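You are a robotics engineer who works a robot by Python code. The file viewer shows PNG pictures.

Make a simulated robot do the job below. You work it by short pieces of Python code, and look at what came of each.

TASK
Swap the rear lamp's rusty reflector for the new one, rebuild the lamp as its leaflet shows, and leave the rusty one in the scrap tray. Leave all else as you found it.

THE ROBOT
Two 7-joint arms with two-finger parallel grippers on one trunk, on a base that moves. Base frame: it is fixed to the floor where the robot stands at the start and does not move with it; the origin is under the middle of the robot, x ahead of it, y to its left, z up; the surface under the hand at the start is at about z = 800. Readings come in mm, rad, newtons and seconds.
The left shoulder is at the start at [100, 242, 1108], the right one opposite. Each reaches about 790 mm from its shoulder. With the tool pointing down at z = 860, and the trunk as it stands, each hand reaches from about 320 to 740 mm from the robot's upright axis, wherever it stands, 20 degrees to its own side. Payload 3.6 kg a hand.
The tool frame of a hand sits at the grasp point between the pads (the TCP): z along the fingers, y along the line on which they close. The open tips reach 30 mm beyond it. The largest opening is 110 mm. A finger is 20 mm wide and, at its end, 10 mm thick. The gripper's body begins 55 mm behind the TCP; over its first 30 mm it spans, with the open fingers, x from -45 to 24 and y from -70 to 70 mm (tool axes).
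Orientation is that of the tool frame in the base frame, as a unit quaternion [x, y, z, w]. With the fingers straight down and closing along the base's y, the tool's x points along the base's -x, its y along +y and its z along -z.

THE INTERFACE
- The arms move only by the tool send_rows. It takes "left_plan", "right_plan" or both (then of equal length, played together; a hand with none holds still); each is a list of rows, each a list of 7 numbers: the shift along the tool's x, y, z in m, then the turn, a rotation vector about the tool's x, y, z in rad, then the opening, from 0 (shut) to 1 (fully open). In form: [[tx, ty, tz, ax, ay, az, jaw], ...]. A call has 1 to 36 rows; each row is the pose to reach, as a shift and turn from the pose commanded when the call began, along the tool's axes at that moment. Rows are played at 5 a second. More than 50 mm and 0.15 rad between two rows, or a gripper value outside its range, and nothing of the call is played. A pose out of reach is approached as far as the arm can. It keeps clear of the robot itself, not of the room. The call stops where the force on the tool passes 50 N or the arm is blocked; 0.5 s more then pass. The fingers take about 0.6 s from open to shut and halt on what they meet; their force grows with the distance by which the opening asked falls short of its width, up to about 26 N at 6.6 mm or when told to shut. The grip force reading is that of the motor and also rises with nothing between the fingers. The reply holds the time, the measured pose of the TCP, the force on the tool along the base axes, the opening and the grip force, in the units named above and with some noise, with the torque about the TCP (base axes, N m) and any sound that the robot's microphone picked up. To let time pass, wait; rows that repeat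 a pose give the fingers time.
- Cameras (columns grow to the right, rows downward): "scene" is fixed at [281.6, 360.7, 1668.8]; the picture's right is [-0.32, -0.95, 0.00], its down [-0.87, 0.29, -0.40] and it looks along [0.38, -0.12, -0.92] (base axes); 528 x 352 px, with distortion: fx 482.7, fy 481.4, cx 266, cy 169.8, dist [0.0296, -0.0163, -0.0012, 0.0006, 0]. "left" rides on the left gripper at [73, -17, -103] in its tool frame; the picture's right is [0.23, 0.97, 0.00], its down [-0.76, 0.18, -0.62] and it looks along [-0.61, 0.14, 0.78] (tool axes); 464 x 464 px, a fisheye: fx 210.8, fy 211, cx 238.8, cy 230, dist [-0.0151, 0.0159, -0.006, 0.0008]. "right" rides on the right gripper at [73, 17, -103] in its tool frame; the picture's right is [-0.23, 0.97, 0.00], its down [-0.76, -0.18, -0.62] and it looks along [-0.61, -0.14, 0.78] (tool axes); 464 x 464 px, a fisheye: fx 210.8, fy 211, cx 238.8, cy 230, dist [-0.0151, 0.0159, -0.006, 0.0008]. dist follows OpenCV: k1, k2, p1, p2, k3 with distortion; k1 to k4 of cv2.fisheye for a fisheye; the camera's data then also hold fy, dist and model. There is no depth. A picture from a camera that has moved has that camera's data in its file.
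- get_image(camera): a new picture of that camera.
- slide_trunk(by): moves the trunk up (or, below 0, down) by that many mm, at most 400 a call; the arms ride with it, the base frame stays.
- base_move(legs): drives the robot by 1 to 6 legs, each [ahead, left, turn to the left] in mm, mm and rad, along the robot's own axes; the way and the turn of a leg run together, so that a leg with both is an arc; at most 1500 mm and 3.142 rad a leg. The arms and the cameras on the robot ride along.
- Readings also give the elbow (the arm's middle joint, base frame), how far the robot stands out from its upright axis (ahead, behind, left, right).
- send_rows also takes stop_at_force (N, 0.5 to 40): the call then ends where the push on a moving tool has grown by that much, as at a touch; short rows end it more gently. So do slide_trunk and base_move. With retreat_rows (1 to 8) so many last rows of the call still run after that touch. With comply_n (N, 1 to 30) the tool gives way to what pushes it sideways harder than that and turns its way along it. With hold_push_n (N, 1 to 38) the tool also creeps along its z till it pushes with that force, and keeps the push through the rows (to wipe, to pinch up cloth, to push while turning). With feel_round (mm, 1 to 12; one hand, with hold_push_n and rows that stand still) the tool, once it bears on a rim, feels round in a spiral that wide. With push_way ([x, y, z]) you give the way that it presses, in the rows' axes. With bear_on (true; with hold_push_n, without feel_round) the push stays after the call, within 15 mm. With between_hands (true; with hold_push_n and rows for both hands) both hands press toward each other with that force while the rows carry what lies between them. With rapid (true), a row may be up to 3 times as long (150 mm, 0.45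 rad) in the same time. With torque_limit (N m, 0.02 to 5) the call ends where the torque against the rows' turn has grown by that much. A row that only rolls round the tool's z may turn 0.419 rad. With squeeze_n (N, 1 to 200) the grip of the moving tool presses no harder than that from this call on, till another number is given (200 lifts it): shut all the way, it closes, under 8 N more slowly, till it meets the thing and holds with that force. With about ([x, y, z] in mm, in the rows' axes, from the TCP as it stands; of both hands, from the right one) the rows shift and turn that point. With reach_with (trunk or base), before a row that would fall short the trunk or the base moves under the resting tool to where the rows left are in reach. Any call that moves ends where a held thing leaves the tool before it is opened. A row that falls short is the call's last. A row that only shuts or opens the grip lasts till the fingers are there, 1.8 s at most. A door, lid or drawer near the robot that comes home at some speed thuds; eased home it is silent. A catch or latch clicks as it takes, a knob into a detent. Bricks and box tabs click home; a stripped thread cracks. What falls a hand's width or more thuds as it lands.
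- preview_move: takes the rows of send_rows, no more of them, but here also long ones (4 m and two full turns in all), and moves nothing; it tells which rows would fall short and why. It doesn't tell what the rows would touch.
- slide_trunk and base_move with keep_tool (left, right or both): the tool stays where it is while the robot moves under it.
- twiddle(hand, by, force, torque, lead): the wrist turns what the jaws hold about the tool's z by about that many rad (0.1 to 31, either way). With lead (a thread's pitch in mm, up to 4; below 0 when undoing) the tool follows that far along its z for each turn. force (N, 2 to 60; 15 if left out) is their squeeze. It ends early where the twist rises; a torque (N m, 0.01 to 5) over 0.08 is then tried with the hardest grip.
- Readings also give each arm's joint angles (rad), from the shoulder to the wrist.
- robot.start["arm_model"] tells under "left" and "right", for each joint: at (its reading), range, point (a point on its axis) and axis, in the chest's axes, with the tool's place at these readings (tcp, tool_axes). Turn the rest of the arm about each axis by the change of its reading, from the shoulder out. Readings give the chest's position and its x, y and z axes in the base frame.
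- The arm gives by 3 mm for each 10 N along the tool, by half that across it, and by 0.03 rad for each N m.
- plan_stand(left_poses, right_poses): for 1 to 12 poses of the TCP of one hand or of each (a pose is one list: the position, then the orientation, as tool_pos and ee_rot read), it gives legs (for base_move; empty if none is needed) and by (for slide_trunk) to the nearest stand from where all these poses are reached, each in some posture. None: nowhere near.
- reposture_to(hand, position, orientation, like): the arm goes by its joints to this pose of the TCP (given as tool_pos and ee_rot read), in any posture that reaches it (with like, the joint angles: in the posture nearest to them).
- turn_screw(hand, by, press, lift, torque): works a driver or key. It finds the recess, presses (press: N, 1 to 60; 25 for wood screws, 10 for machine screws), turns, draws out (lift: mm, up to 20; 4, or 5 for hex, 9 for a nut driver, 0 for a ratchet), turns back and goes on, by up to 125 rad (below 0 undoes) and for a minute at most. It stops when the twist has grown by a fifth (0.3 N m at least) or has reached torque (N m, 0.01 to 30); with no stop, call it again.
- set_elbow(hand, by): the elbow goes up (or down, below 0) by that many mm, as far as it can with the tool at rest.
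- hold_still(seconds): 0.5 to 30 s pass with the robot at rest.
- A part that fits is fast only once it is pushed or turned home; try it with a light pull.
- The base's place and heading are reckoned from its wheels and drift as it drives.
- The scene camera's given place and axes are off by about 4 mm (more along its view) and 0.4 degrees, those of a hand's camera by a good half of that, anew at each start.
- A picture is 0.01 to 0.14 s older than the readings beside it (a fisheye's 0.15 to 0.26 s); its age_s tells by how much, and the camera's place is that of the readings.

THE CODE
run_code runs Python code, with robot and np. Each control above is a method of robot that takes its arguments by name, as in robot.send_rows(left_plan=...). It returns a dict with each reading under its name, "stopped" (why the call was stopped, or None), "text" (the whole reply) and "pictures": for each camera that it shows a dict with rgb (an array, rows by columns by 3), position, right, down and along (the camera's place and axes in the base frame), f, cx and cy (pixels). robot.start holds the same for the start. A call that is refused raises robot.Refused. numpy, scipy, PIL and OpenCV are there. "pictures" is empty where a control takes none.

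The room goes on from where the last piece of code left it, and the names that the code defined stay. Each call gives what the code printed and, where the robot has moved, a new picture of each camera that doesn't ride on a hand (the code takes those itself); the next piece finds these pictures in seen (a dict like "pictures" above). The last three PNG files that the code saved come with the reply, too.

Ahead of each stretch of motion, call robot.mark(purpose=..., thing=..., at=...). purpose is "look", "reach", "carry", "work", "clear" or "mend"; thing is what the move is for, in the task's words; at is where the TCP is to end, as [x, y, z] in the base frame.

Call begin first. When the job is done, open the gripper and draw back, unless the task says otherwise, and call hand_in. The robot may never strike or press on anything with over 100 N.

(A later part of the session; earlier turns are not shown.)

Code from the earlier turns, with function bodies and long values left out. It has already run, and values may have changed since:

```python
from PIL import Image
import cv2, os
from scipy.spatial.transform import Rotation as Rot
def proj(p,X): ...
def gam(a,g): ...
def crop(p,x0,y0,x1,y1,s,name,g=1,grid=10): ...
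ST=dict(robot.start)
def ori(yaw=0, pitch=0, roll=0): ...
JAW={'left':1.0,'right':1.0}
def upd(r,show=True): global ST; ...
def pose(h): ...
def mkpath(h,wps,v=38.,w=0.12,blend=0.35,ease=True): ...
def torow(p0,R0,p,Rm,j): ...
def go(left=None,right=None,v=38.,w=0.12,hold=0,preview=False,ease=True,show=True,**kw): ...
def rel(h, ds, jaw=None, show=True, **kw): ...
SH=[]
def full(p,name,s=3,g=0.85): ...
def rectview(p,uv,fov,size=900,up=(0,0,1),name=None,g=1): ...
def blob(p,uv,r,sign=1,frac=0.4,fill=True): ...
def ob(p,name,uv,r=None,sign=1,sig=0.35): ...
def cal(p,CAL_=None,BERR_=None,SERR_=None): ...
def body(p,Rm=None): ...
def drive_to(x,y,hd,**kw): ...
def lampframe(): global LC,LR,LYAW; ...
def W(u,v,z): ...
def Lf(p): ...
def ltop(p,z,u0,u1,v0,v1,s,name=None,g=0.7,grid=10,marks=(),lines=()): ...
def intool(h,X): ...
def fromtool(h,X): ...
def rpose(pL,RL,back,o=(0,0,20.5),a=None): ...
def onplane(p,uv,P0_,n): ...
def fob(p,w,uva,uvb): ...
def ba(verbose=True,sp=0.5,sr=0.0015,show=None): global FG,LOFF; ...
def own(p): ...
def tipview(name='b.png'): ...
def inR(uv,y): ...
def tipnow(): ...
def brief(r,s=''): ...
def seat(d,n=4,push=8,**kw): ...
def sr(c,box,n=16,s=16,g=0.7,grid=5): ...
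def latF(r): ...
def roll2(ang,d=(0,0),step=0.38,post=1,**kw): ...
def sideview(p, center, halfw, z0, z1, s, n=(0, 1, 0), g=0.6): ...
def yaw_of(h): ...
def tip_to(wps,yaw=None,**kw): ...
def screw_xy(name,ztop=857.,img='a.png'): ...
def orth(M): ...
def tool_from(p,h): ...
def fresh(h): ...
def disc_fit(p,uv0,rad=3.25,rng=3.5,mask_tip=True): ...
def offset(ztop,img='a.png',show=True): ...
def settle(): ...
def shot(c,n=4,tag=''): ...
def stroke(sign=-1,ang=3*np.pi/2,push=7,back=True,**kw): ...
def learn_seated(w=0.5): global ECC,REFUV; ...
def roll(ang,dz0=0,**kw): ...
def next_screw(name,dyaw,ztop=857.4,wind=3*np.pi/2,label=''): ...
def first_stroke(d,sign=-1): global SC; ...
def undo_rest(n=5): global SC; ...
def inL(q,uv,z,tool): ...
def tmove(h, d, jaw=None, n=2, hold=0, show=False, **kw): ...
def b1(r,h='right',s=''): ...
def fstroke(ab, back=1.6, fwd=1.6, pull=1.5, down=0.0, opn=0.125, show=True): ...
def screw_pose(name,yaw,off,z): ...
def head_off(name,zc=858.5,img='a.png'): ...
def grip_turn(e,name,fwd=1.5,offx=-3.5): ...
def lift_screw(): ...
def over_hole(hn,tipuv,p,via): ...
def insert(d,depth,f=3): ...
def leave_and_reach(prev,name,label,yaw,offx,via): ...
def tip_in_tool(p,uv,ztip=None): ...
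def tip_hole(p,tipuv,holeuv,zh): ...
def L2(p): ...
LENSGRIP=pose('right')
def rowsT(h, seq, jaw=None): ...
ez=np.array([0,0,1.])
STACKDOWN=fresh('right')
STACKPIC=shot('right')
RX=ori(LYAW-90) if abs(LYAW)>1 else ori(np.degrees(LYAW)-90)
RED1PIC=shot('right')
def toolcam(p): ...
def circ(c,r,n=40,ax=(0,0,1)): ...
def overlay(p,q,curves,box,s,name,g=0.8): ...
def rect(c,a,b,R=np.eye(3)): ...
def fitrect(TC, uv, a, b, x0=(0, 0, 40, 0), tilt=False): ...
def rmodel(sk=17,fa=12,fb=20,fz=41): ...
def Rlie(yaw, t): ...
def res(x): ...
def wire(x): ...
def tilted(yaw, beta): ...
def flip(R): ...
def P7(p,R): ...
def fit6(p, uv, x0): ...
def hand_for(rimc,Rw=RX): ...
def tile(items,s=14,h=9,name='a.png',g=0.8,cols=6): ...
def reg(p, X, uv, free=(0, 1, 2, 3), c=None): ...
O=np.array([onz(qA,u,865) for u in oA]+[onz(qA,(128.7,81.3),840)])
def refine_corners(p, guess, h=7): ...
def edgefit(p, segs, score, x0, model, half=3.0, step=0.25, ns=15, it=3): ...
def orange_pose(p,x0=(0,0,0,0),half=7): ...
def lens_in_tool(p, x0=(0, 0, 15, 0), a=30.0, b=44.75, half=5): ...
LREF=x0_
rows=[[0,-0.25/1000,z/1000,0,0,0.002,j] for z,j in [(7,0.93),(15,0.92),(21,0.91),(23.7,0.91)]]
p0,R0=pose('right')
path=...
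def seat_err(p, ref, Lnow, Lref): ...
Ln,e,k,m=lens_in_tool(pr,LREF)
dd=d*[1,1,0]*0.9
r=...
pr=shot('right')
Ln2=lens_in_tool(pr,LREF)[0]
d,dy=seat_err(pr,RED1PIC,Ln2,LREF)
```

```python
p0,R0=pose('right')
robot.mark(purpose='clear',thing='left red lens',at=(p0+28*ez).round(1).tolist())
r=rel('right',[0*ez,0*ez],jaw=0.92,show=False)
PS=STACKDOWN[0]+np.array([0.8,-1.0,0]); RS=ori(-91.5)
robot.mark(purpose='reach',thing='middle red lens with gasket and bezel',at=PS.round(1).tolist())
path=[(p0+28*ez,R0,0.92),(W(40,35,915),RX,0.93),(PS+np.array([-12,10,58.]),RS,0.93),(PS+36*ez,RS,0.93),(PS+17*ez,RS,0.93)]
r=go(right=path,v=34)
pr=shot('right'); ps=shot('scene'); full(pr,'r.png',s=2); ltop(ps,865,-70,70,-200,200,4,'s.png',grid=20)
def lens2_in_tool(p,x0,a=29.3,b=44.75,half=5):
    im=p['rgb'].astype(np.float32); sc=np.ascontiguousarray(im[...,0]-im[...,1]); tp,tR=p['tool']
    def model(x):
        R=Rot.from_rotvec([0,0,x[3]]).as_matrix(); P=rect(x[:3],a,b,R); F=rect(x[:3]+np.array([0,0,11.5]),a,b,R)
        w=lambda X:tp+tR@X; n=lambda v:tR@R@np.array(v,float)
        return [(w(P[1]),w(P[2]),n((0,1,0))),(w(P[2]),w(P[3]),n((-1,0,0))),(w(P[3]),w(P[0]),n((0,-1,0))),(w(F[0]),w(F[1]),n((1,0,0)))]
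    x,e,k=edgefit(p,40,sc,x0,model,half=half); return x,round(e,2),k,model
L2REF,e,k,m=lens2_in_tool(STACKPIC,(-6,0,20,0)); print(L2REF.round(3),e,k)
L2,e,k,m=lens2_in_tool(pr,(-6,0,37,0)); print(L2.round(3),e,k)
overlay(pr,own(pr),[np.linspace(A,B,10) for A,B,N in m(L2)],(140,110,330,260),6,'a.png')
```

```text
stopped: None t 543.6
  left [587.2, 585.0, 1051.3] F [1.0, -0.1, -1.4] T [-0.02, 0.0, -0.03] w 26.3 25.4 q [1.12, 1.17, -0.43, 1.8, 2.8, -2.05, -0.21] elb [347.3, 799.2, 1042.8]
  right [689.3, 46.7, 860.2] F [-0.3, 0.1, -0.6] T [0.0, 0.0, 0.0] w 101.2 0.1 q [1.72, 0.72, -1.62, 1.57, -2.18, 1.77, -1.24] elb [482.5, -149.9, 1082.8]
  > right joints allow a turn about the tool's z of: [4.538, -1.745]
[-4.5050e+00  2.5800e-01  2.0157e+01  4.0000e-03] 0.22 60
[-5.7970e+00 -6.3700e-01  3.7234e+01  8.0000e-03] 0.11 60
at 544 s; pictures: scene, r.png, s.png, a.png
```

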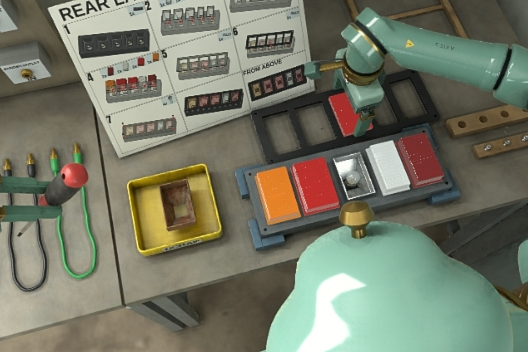

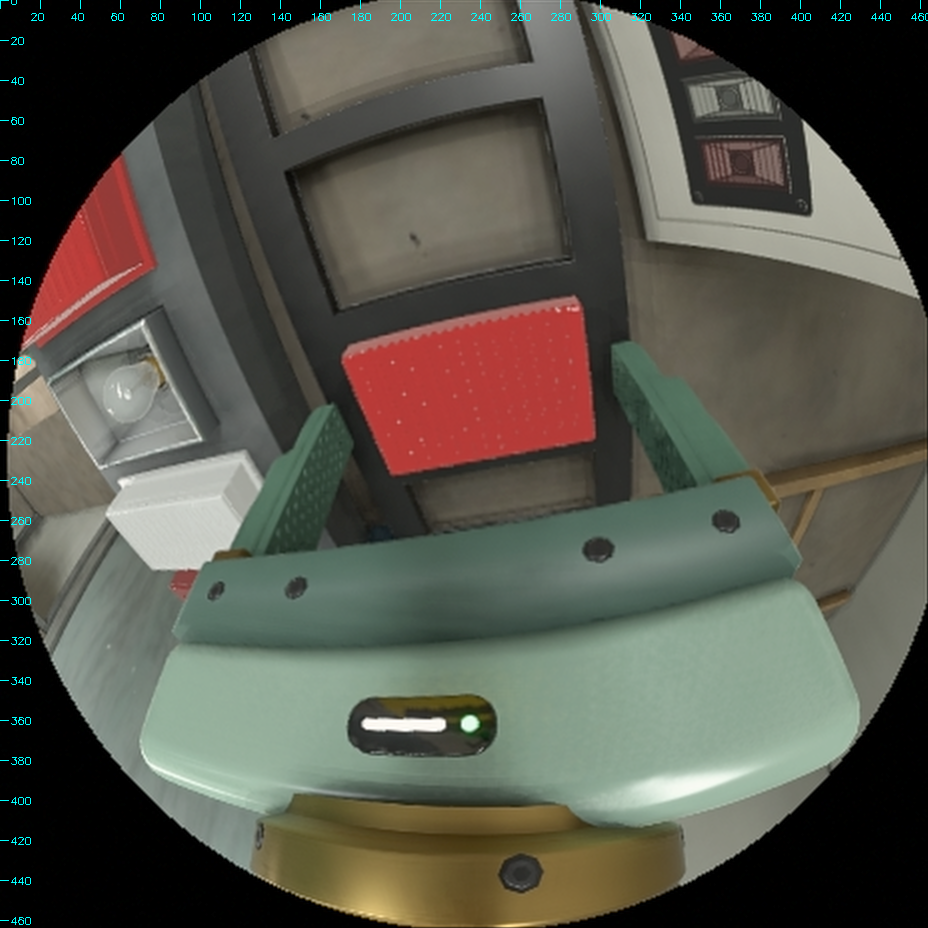

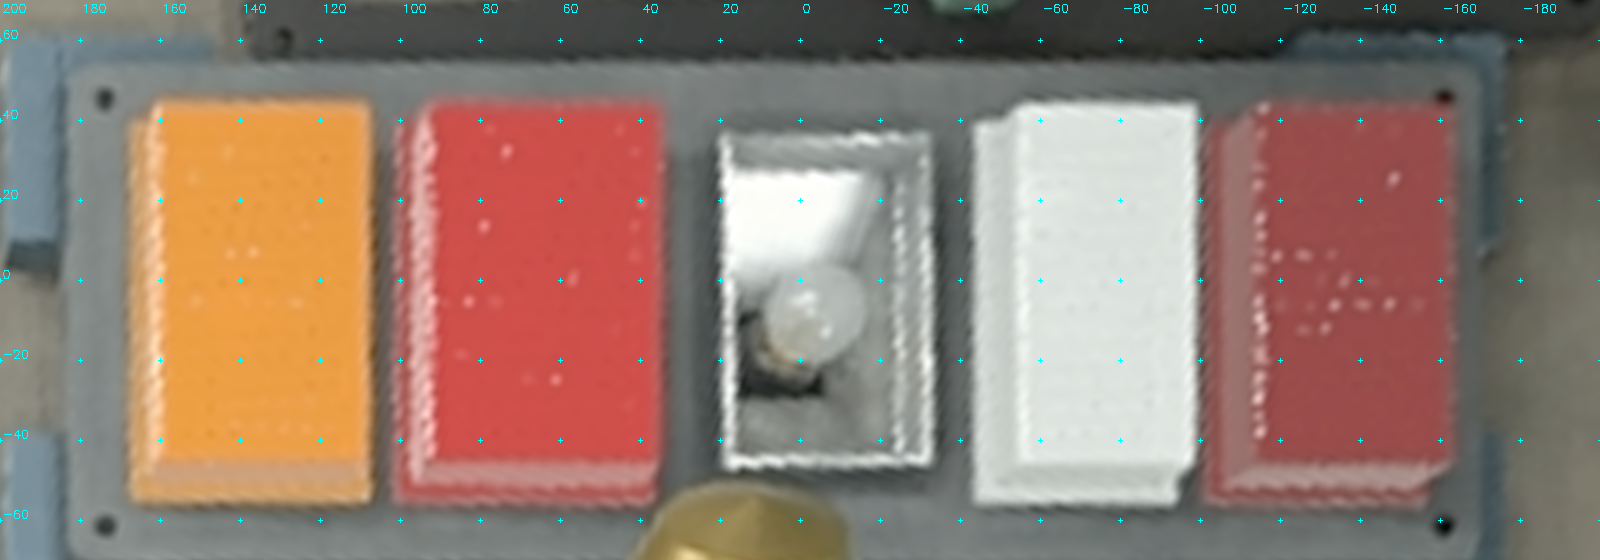

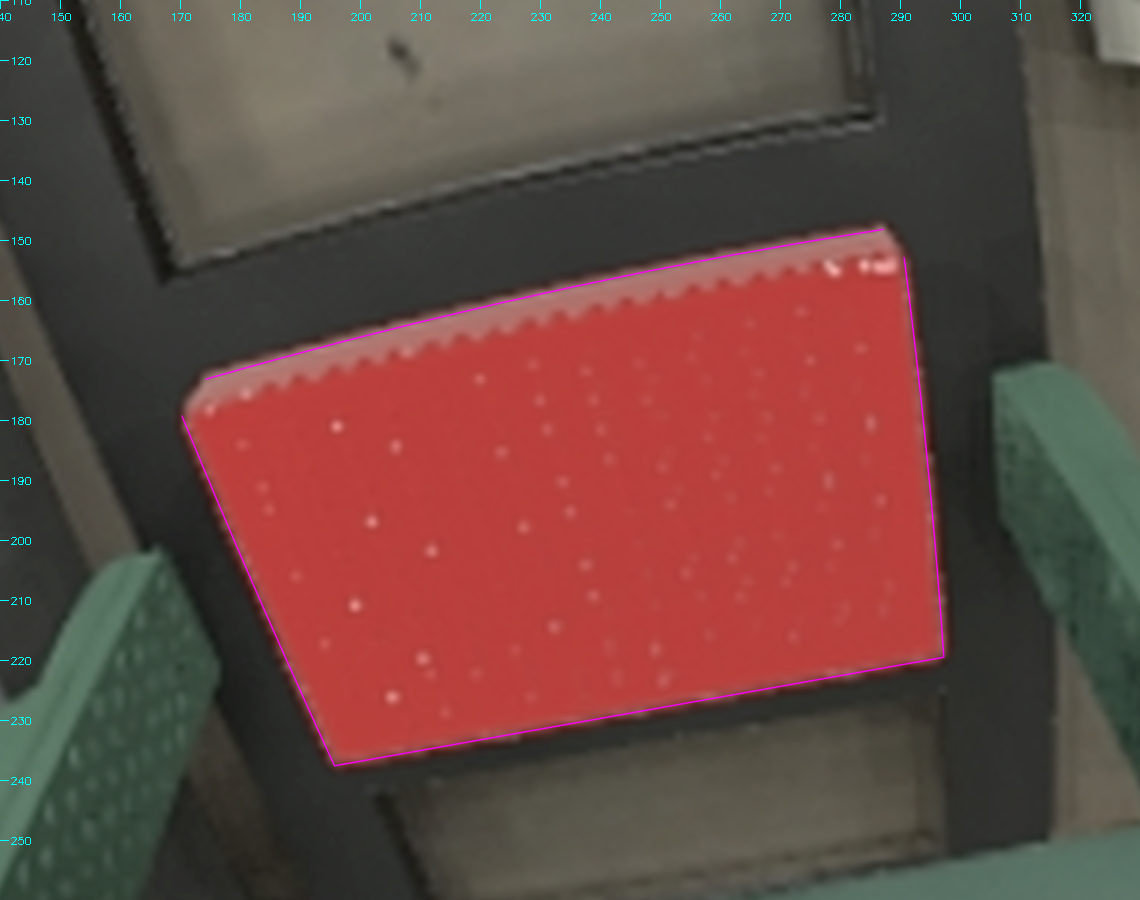

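```python
LENSROW=ps
rows=[[x_/1000,y/1000,z/1000,0,0,a,j] for x_,y,z,a,j in [(-0.8,-0.6,6,0.003,0.92),(-1.3,-0.9,13,0.004,0.9),(-1.3,-0.9,16.8,0.004,0.9)]]
r=upd(robot.send_rows(right_plan=rows),False); JAW['right']=0.9
r=rel('right',[0*ez,0*ez],jaw=0.0,squeeze_n=200); print(r.get('right_mean force'))
PT2=LENSGRIP[0]+np.array([-0.3,-1.5,0])
robot.mark(purpose='carry',thing='middle red lens with gasket and bezel',at=PT2.round(1).tolist())
r=rel('right',[1.5*ez,4*ez,8*ez,14*ez],show=False)
p0,R0=pose('right')
path=[(p0+48*ez,R0,0.0),(np.array([*(0.8*p0+0.2*PT2)[:2],924.]),ori(-92),0.0),(np.array([*(0.1*p0+0.9*PT2)[:2],924.]),RX,0.0),(np.array([*PT2[:2],915.]),RX,0.0)]
r=go(right=path,v=18)
pr=shot('right'); ps=shot('scene'); full(pr,'r.png',s=2); ltop(ps,880,-80,80,-200,200,4,'s.png',grid=20); print(ST['right_mean force'])
```

```text
stopped: None t 545.9
  left [587.1, 585.0, 1051.3] F [0.4, 0.1, -0.7] T [0.0, 0.0, 0.02] w 26.3 24.9 q [1.12, 1.17, -0.43, 1.8, 2.8, -2.05, -0.21] elb [347.3, 799.2, 1042.8]
  right [686.8, 47.5, 844.8] F [-1.3, -0.3, 0.3] T [0.02, -0.06, 0.0] w 89.2 25.4 q [1.69, 0.72, -1.63, 1.57, -2.19, 1.74, -1.22] elb [479.4, -147.6, 1073.2]
  > right joints allow a turn about the tool's z of: [4.538, -1.92]
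[0.05, -0.26, -0.26]
stopped: None t 550.4
  left [587.3, 585.0, 1051.2] F [-0.6, -0.5, -1.3] T [0.0, 0.02, 0.0] w 26.3 24.8 q [1.12, 1.17, -0.43, 1.81, 2.8, -2.05, -0.2] elb [350.7, 797.5, 1040.3]
  right [548.8, 106.8, 914.4] F [0.4, 1.0, -3.2] T [-0.02, -0.01, -0.01] w 89.2 25.8 q [1.77, 0.8, -1.53, 2.18, -2.22, 1.95, -0.77] elb [461.9, -170.3, 1098.0]
  > right joints allow a turn about the tool's z of: [4.189, -2.443]
[0.06, -0.17, -2.89]
at 551 s; pictures: scene, r.png, s.png
```

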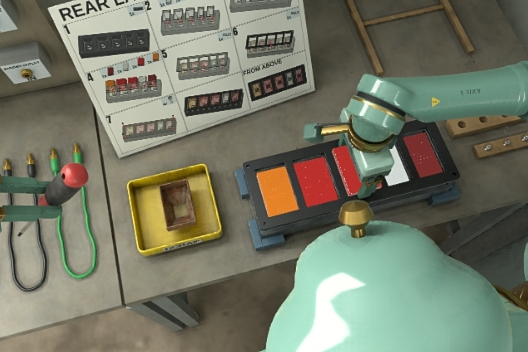

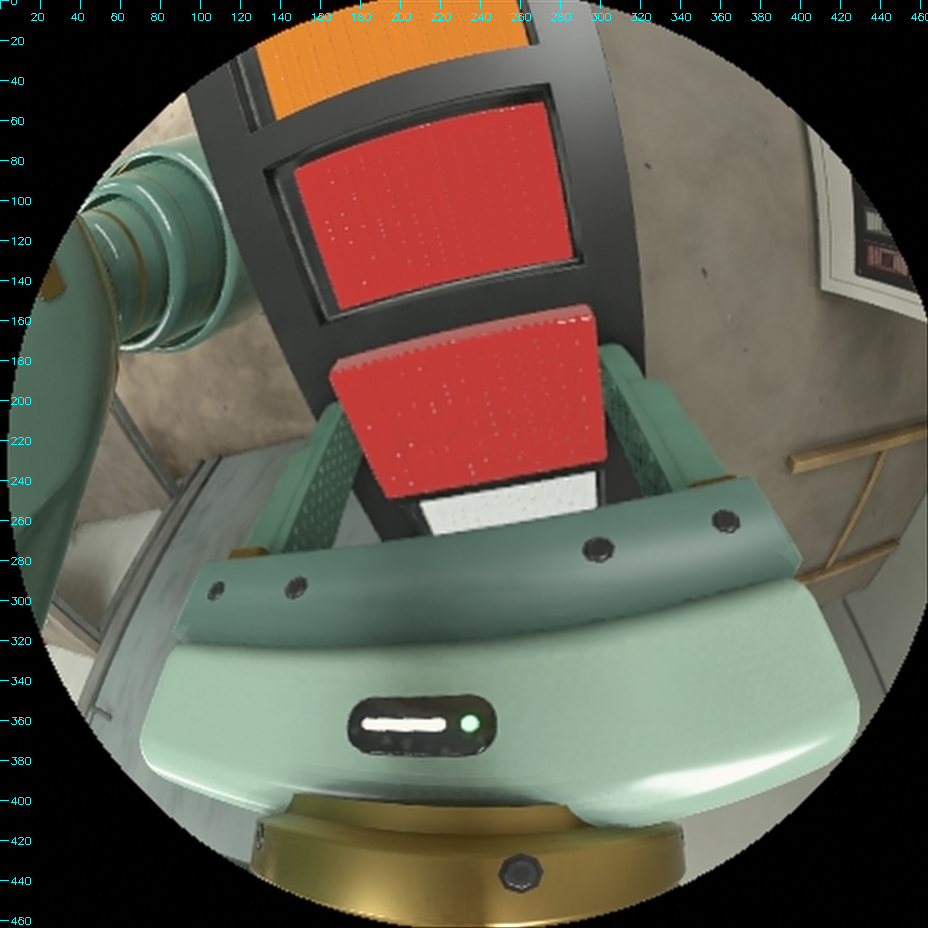

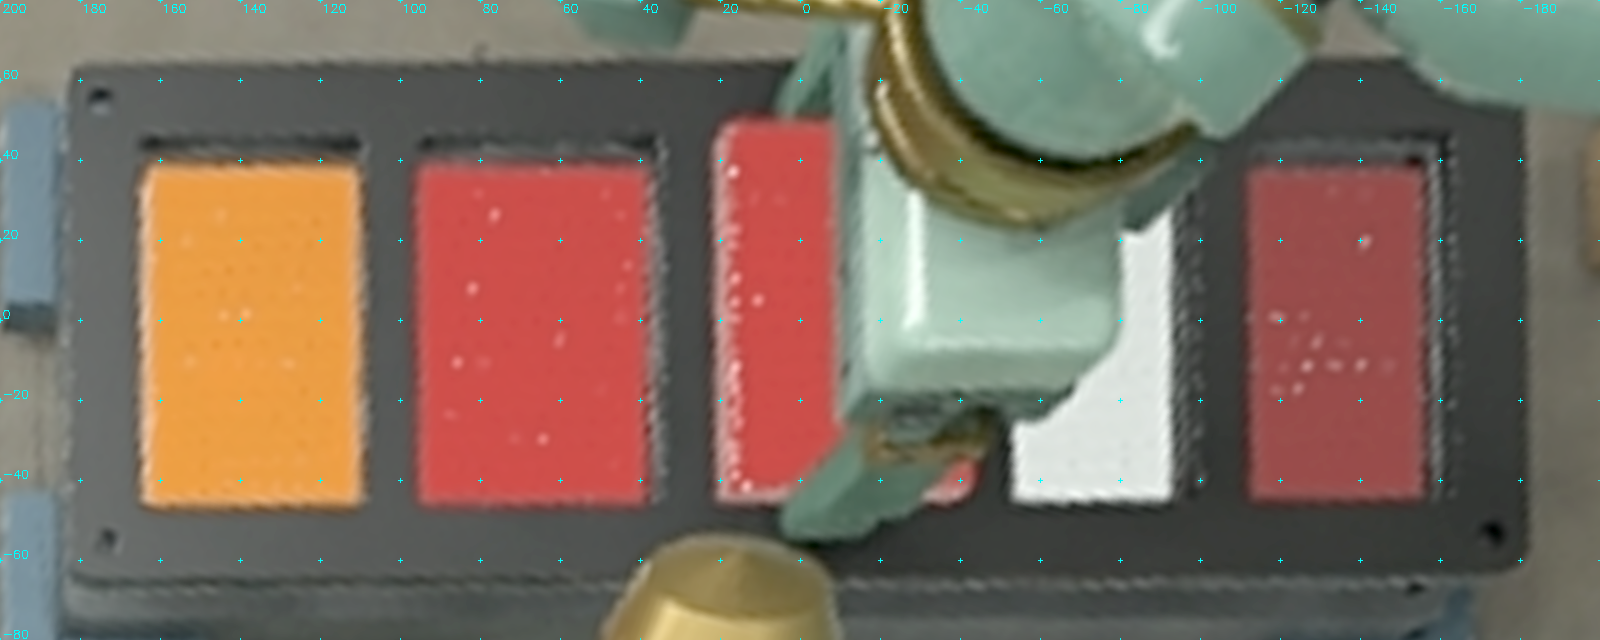

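```python
cand=[(i,np.round(p['tool'][0],1)) for i,p in enumerate(SH) if p['cam']=='right' and np.linalg.norm(p['tool'][0][:2]-LENSGRIP[0][:2])<6]
print(cand)
def toolview(p,z,x0,x1,y0,y1,s,name=None,g=0.6):
    TC=toolcam(p); xs=x1-np.arange(int((x1-x0)*s))/s; ys=y0+np.arange(int((y1-y0)*s))/s
    Y,X=np.meshgrid(ys,xs); uv=proj(TC,np.stack([X,Y,np.full_like(X,z)],-1)).astype(np.float32)
    o=gam(cv2.remap(p['rgb'],uv[...,0],uv[...,1],cv2.INTER_CUBIC),g).copy()
    for x in range(int(-(-x0//10)*10),int(x1),10): cv2.putText(o,str(x),(2,int((x1-x)*s)+4),0,0.4,(0,255,255),1); cv2.line(o,(30,int((x1-x)*s)),(38,int((x1-x)*s)),(0,255,255),1)
    for y in range(int(-(-y0//10)*10),int(y1),10): cv2.putText(o,str(y),(int((y-y0)*s)-8,12),0,0.4,(0,255,255),1); cv2.line(o,(int((y-y0)*s),14),(int((y-y0)*s),22),(0,255,255),1)
    if name: Image.fromarray(o).save(name)
    return o
toolview(pr,31.7,10,160,-70,70,7,'a.png')
HANG=pr
```

```text
[(108, array([548.1, 107. , 904. ])), (109, array([548.6, 107.2, 884.4])), (111, array([547.5, 107. , 892.5])), (113, array([547.9, 106.6, 926. ])), (181, array([546.6, 105.8, 914.8]))]
at 551 s; pictures: a.png
```

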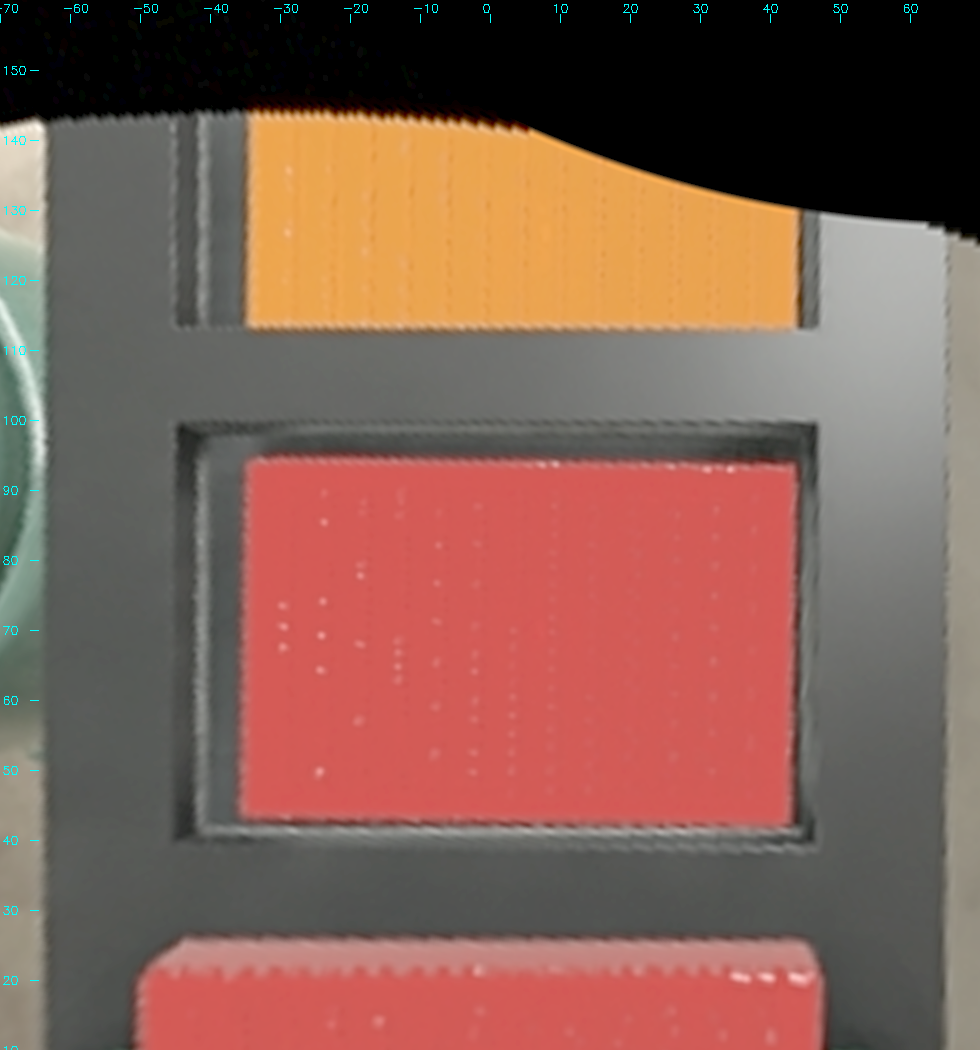

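```python
def red1_in_tool(p,z0,a=29.3,b=44.75,half=6,x0=(70,1)):
    im=p['rgb'].astype(np.float32); sc=np.ascontiguousarray(im[...,0]-im[...,1]); tp,tR=p['tool']
    def model(x):
        R=Rot.from_rotvec([0,0,x[3]]).as_matrix(); P=rect(x[:3],a,b,R)
        w=lambda X:tp+tR@X; n=lambda v:tR@R@np.array(v,float)
        return [(w(P[1]),w(P[2]),n((0,1,0))),(w(P[2]),w(P[3]),n((-1,0,0))),(w(P[3]),w(P[0]),n((0,-1,0))),(w(P[0]),w(P[1]),n((1,0,0)))]
    x,e,k=edgefit(p,40,sc,(*x0,z0,0),model,half=half); return x,round(e,2),k
def prof(p,z,axis,c,a0,a1,half=3,step=0.1,ch=None):
    # mean profile across an edge; axis 'y': edge at y=c for x in a0..a1
    TC=toolcam(p); s=np.arange(-half,half+1e-6,step)+c; A=np.linspace(a0,a1,25); S,AA=np.meshgrid(s,A)
    X=np.stack([AA,S,np.full_like(S,z)],-1) if axis=='y' else np.stack([S,AA,np.full_like(S,z)],-1)
    uv=proj(TC,X).astype(np.float32); im=p['rgb'].astype(np.float32)
    v=im.mean(2) if ch is None else im[...,0]-im[...,2]
    return s,cv2.remap(np.ascontiguousarray(v),uv[...,0],uv[...,1],cv2.INTER_CUBIC).mean(0)
def epos(p,z,axis,c,a0,a1,sign,half=2.5,ch=None):
    s,v=prof(p,z,axis,c,a0,a1,half,ch=ch); g=np.clip(np.diff(v)*sign,0,None)**3; return ((s[:-1]+0.05)*g).sum()/g.sum()
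for i,z0 in ((109,20),(111,28),(113,62),(181,51)):
    p=SH[i]; x,e,k=red1_in_tool(p,z0); l2=lens2_in_tool(p,(-5,0,20,0))[0]; print(i,'red1',x.round(3),e,'red2',l2.round(3))
    zt=l2[2]+11.5; zl=x[2]
    print('   bezel +y edge',[round(epos(p,zt,'y',65,a,a+20,+1),2) for a in (25,50,70)],' orange ends',round(epos(p,zl,'y',-44,118,138,+1,4,ch=1),2),round(epos(p,zl,'y',46,116,126,-1,4,ch=1),2))
Image.fromarray(np.hstack([toolview(SH[i],31.7,10,150,-70,70,5.5) for i in (109,113)])).save('a.png')
```

```text
109 red1 [6.8314e+01 1.3970e+00 2.0944e+01 3.0000e-03] 0.11 red2 [-4.4430e+00  2.7000e-01  2.0188e+01  3.0000e-03]
   bezel +y edge [np.float64(65.48), np.float64(65.55), np.float64(65.79)]  orange ends -43.04 46.18
111 red1 [6.8762e+01 1.4170e+00 2.9483e+01 4.0000e-03] 0.09 red2 [-4.4350e+00  2.6700e-01  2.0188e+01  3.0000e-03]
   bezel +y edge [np.float64(65.48), np.float64(65.56), np.float64(65.78)]  orange ends -43.0 46.26
113 red1 [6.8706e+01 1.2410e+00 6.2473e+01 4.0000e-03] 0.07 red2 [-4.4250e+00  2.7100e-01  2.0189e+01  3.0000e-03]
   bezel +y edge [np.float64(65.48), np.float64(65.57), np.float64(65.73)]  orange ends -43.14 46.09
181 red1 [6.7710e+01 1.8180e+00 5.0629e+01 1.6000e-02] 0.12 red2 [-3.96   0.229 20.872  0.   ]
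   bezel +y edge [np.float64(65.31), np.float64(65.49), np.float64(65.65)]  orange ends -42.19 47.12
at 551 s; pictures: a.png
```

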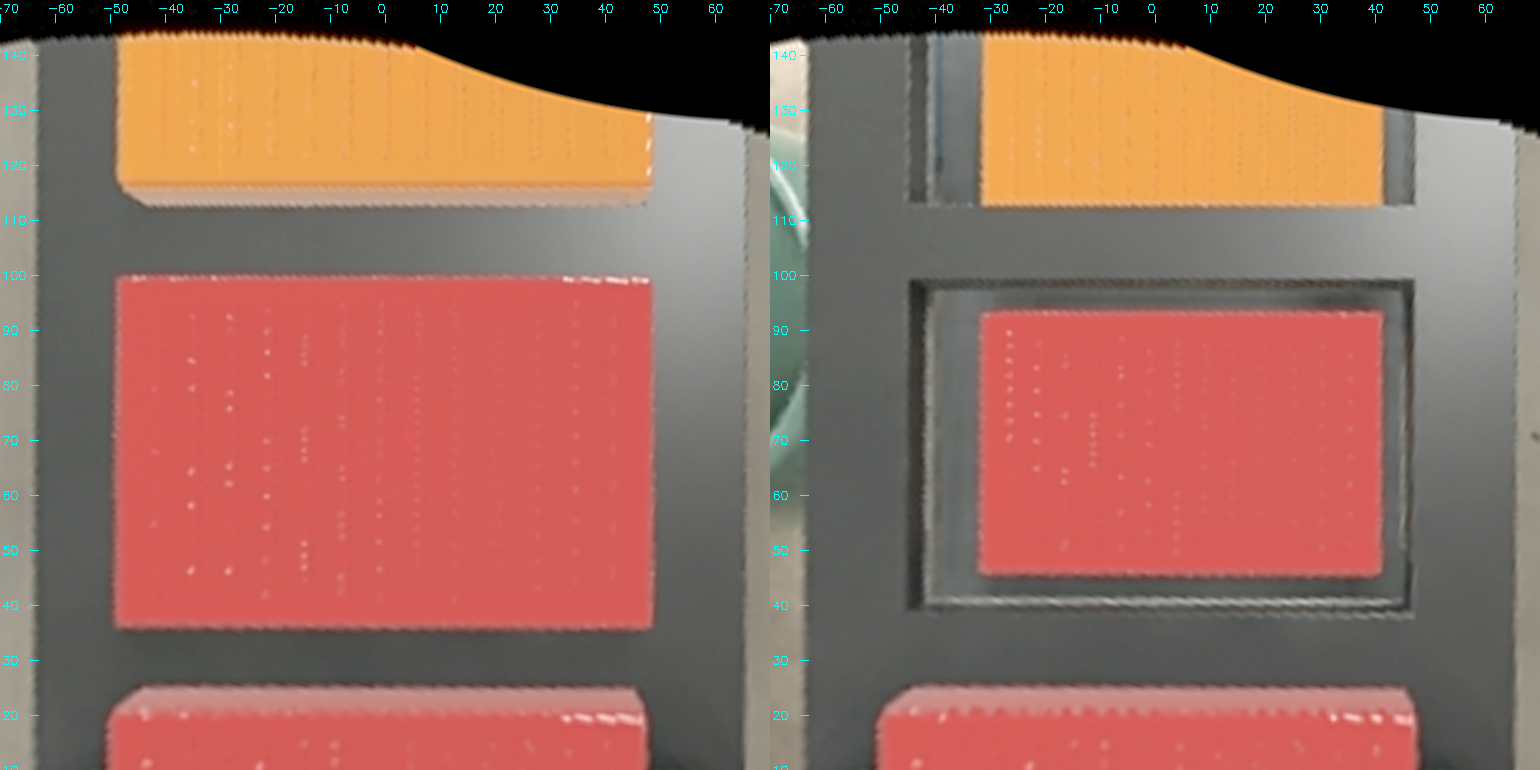

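```python
def stack_err(p,z0):
    x,e,k=red1_in_tool(p,z0); l2=lens2_in_tool(p,(-4,0,20.8,0))[0]; zl=x[2]
    oc=(epos(p,zl,'y',-43.5,118,138,+1,4,ch=1)+epos(p,zl,'y',46,116,126,-1,4,ch=1))/2
    be=[round(epos(p,l2[2]+11.5,'y',65,a,a+20,+1),2) for a in (25,50,70)]
    print('red1',x.round(3),e,'red2',l2.round(3),'orange centre',round(oc,2),'bezel',be)
    return x,l2,oc
rows=[[x_/1000,0,z/1000,0,0,a,0] for x_,z,a in [(-1.0,2,0.005),(-1.5,4.5,0.008)]]
r=upd(robot.send_rows(right_plan=rows),False)
pr=shot('right'); x,l2,oc=stack_err(pr,46); toolview(pr,31.7,10,160,-70,70,7,'a.png'); print(ST['right_mean force'])
ps=shot('scene'); ltop(ps,876,-80,80,-200,200,4,'s.png',grid=20)
```

```text
red1 [6.9044e+01 5.3400e-01 4.6302e+01 1.0000e-03] 0.04 red2 [-3.9390e+00  2.3300e-01  2.0863e+01  1.0000e-03] orange centre 0.38 bezel [np.float64(65.31), np.float64(65.49), np.float64(65.64)]
[-0.53, -0.03, -2.84]
at 552 s; pictures: scene, a.png, s.png
```

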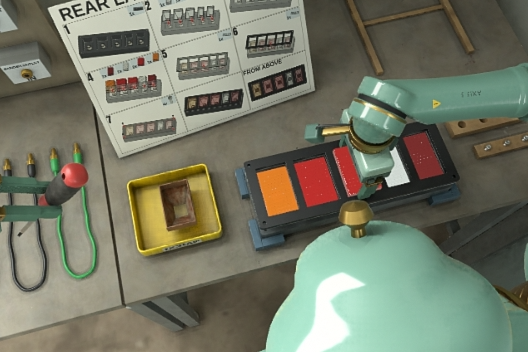

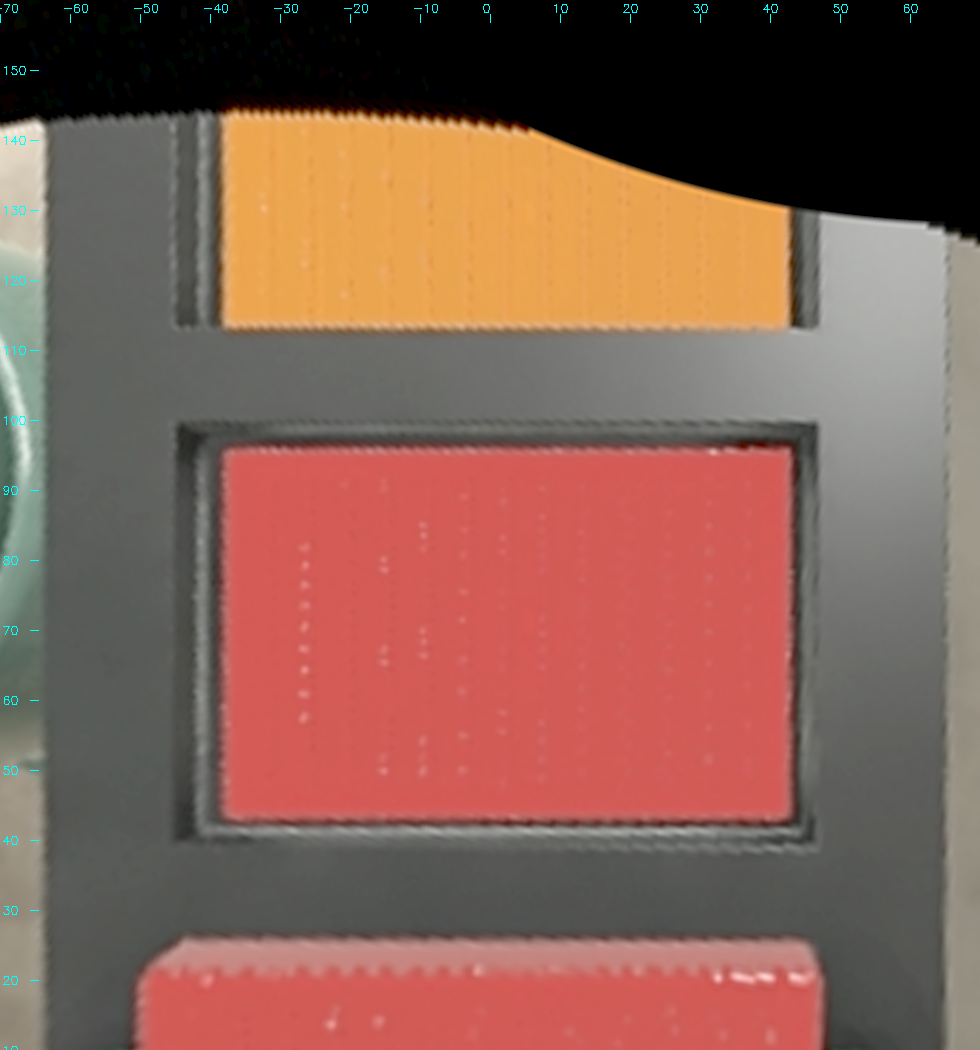

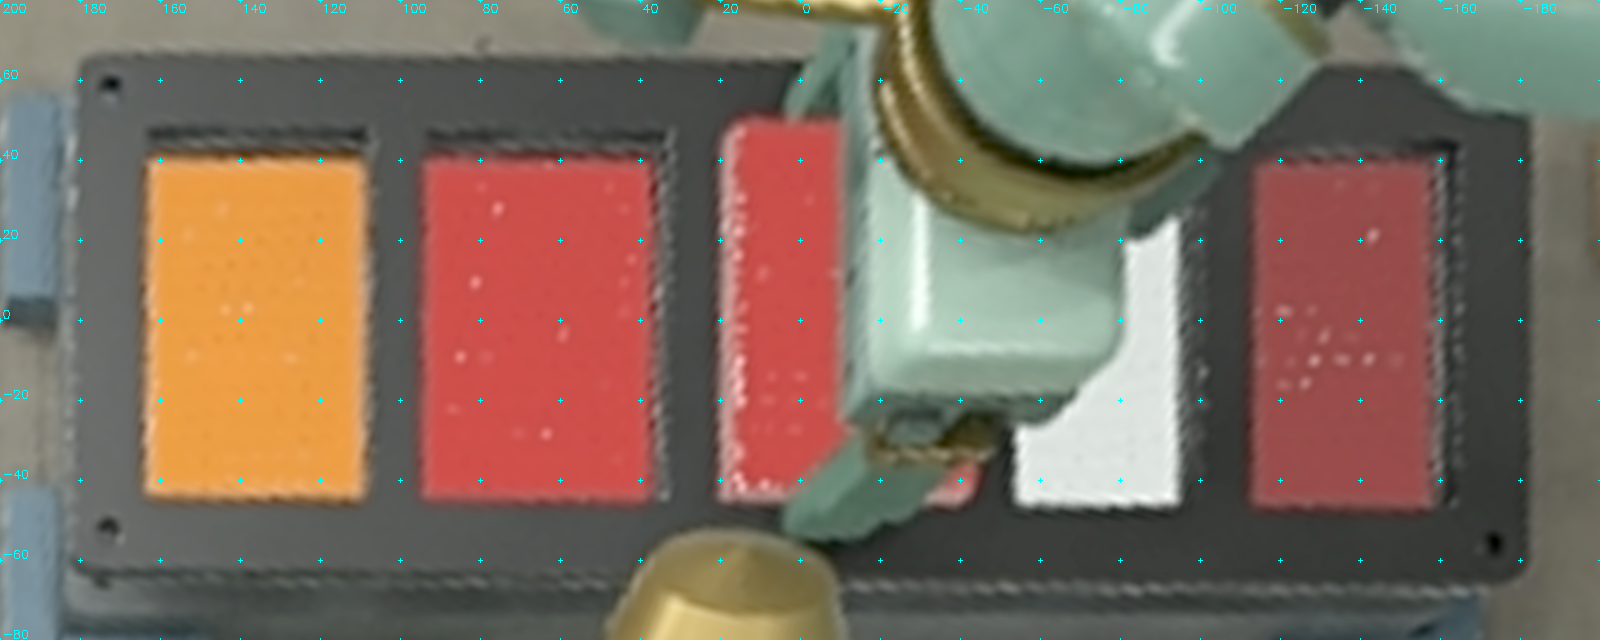

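```python
rows=[[0,-0.3/1000,0.4/1000,0,0,-0.005,0]]*2
r=upd(robot.send_rows(right_plan=rows),False)
pr=shot('right'); x,l2,oc=stack_err(pr,46); print(ST['right_mean force'])
```

```text
red1 [6.8675e+01 1.4420e+00 4.6807e+01 1.1000e-02] 0.05 red2 [-3.9330e+00  2.3600e-01  2.0865e+01  1.0000e-03] orange centre 1.82 bezel [np.float64(65.31), np.float64(65.49), np.float64(65.66)]
[0.35, 0.14, -2.78]
at 553 s; pictures: scene
```

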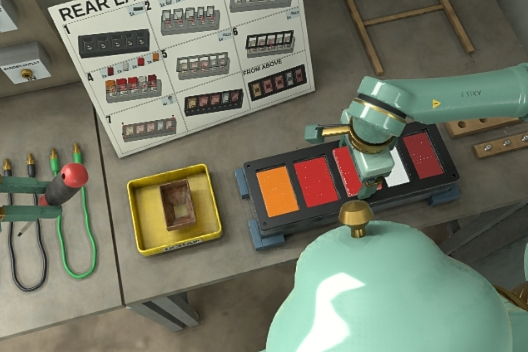

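```python
rows=[[-0.2/1000,0,z/1000,0,0,0.0,0] for z in (1.5,3,4.5,6,8,10,12,14,16,18,20,22,24,25.5,27,28.5)]
r=upd(robot.send_rows(right_plan=rows,stop_at_force=3.5))
pr=shot('right'); ps=shot('scene'); print(ST['right_mean force'],fresh('right')[0]); full(pr,'r.png',s=2); ltop(ps,853,-80,80,-200,200,4,'s.png',grid=20)
```

```text
stopped: stopped in row 7 (right hand): the force on the tool changed by as much as was asked; the commanded pose now lies on the row's line, as far along as the tool got t 555.0
  left [587.3, 584.9, 1051.2] F [0.5, 0.2, -0.8] T [0.02, 0.0, -0.01] w 26.3 25.0 q [1.12, 1.17, -0.43, 1.81, 2.8, -2.05, -0.2] elb [350.7, 797.5, 1040.3]
  right [547.7, 105.0, 904.2] F [-0.2, 0.9, -3.0] T [0.0, 0.02, 0.03] w 89.2 26.3 q [1.74, 0.81, -1.54, 2.19, -2.24, 1.93, -0.75] elb [461.9, -169.7, 1090.9]
  > right joints allow a turn about the tool's z of: [4.189, -2.443]
  > stopped in row 7 (right hand): the force on the tool changed by as much as was asked; the commanded pose now lies on the row's line, as far along as the tool got
[0.24, 0.25, -2.85] [546.77852771 103.28030204 902.84412386]
at 556 s; pictures: scene, r.png, s.png
```

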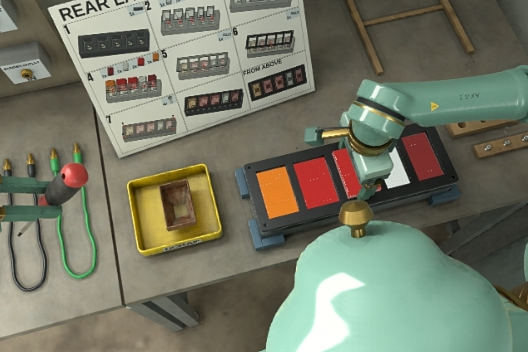

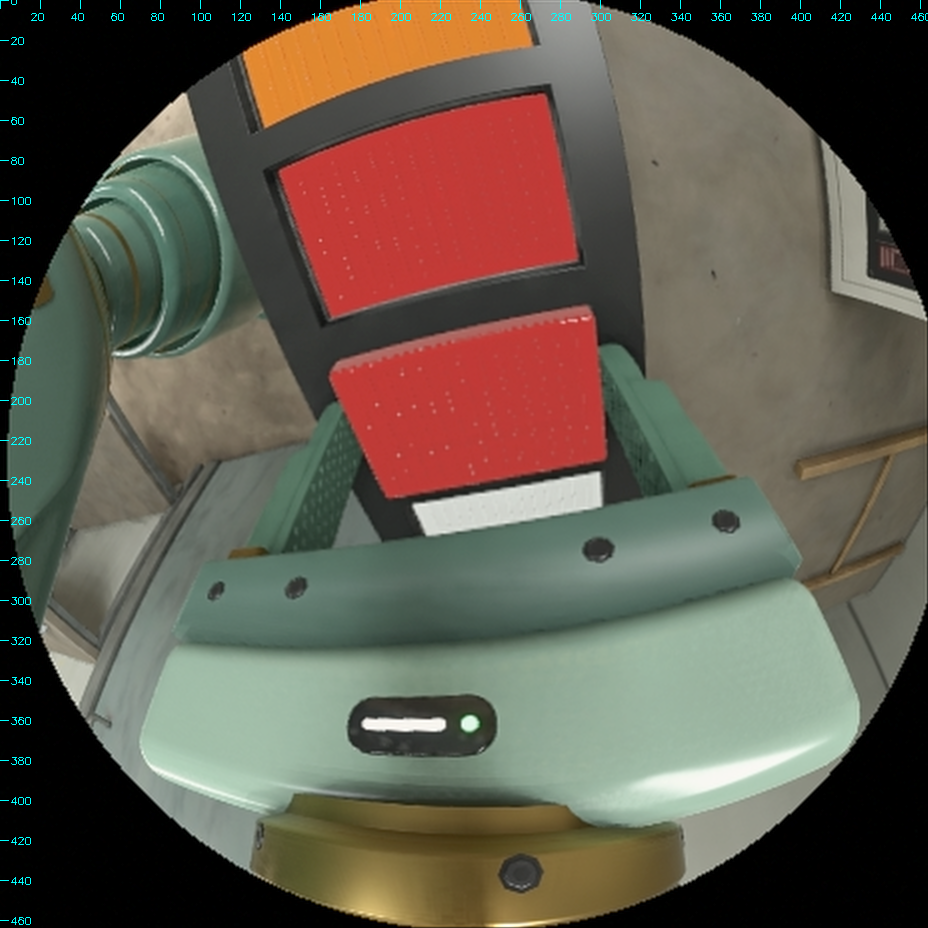

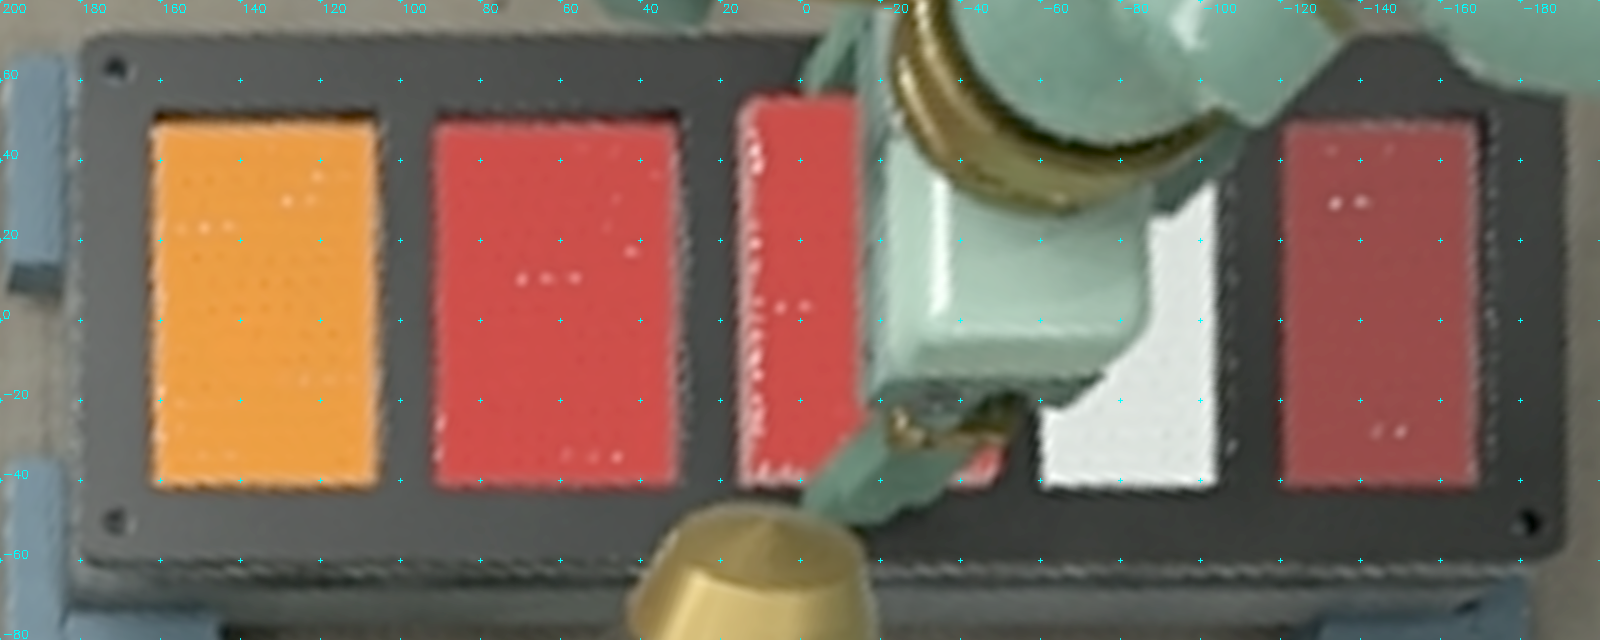

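```python
x,l2,oc=stack_err(pr,40); toolview(pr,32.4,10,160,-70,70,7,'a.png'); crop(pr,190,215,320,285,9,'b.png',g=0.6)
```

```text
red1 [6.8708e+01 1.3370e+00 4.0028e+01 5.0000e-03] 0.08 red2 [-4.3170e+00  2.0500e-01  2.1055e+01  1.0000e-03] orange centre 1.61 bezel [np.float64(65.44), np.float64(65.61), np.float64(65.78)]
at 556 s; pictures: a.png, b.png
```

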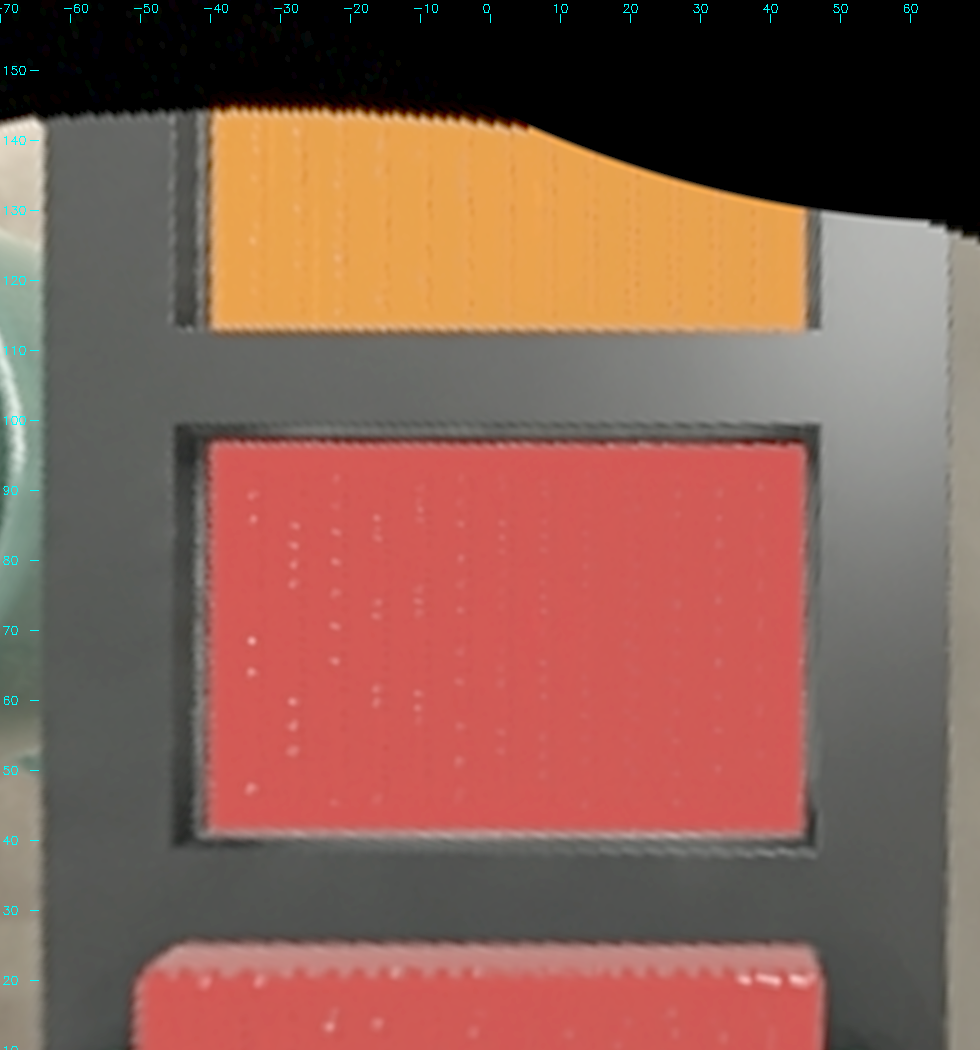

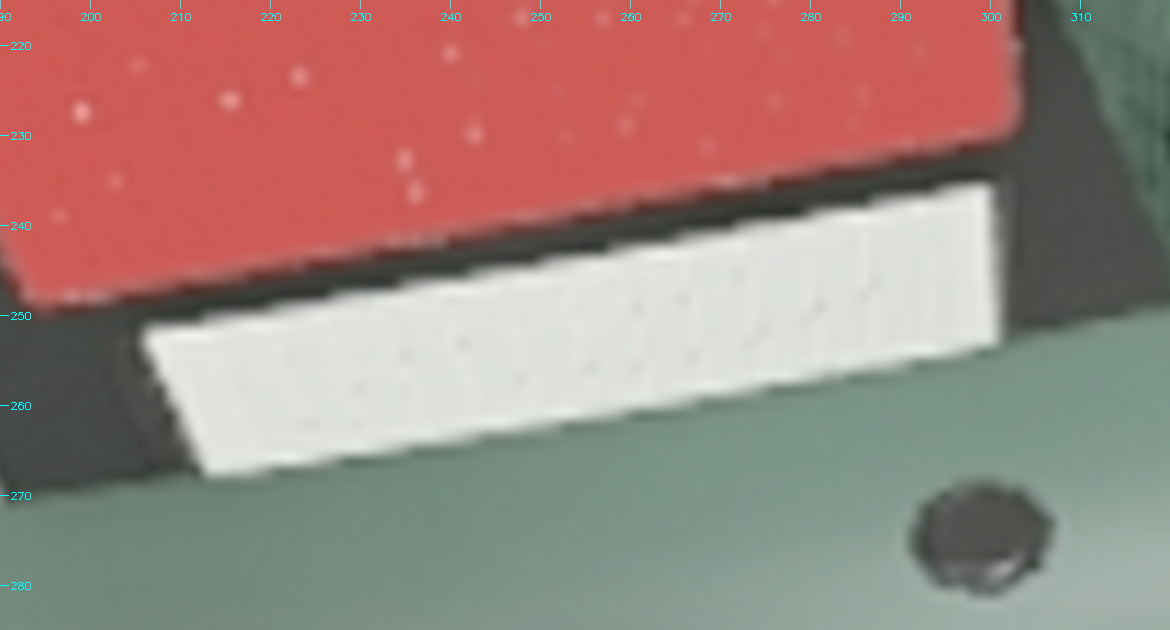

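```python
rows=[[0,0,z/1000,0,0,0.0,0] for z in (1.5,3,5,7,9,11,13,15,17,18.5,20,21.5,23)]
r=upd(robot.send_rows(right_plan=rows,stop_at_force=5.0))
pr=shot('right'); ps=shot('scene'); print(ST['right_mean force'],fresh('right')[0]); full(pr,'r.png',s=2); ltop(ps,853,-80,80,-200,200,4,'s.png',grid=20)
x,l2,oc=stack_err(pr,22+max(0,fresh('right')[0][2]-885))
```

```text
stopped: stopped in row 7 (right hand): the force on the tool changed by as much as was asked; the commanded pose now lies on the row's line, as far along as the tool got t 557.5
  left [587.3, 584.8, 1051.2] F [0.2, -0.8, -1.3] T [-0.01, -0.03, -0.01] w 26.3 25.6 q [1.12, 1.17, -0.43, 1.81, 2.8, -2.05, -0.2] elb [350.7, 797.5, 1040.3]
  right [548.4, 103.5, 895.6] F [1.3, -1.0, -0.9] T [-0.06, -0.08, 0.02] w 89.2 25.2 q [1.73, 0.81, -1.56, 2.19, -2.26, 1.91, -0.75] elb [463.0, -173.0, 1088.0]
  > right joints allow a turn about the tool's z of: [4.189, -2.443]
  > stopped in row 7 (right hand): the force on the tool changed by as much as was asked; the commanded pose now lies on the row's line, as far along as the tool got
[1.27, -1.12, -1.61] [547.16329714 103.6720833  894.45123784]
red1 [6.9169e+01 8.0700e-01 3.1386e+01 4.0000e-03] 0.12 red2 [-4.332  0.216 21.065  0.   ] orange centre 1.06 bezel [np.float64(65.47), np.float64(65.61), np.float64(65.81)]
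at 558 s; pictures: scene, r.png, s.png
```

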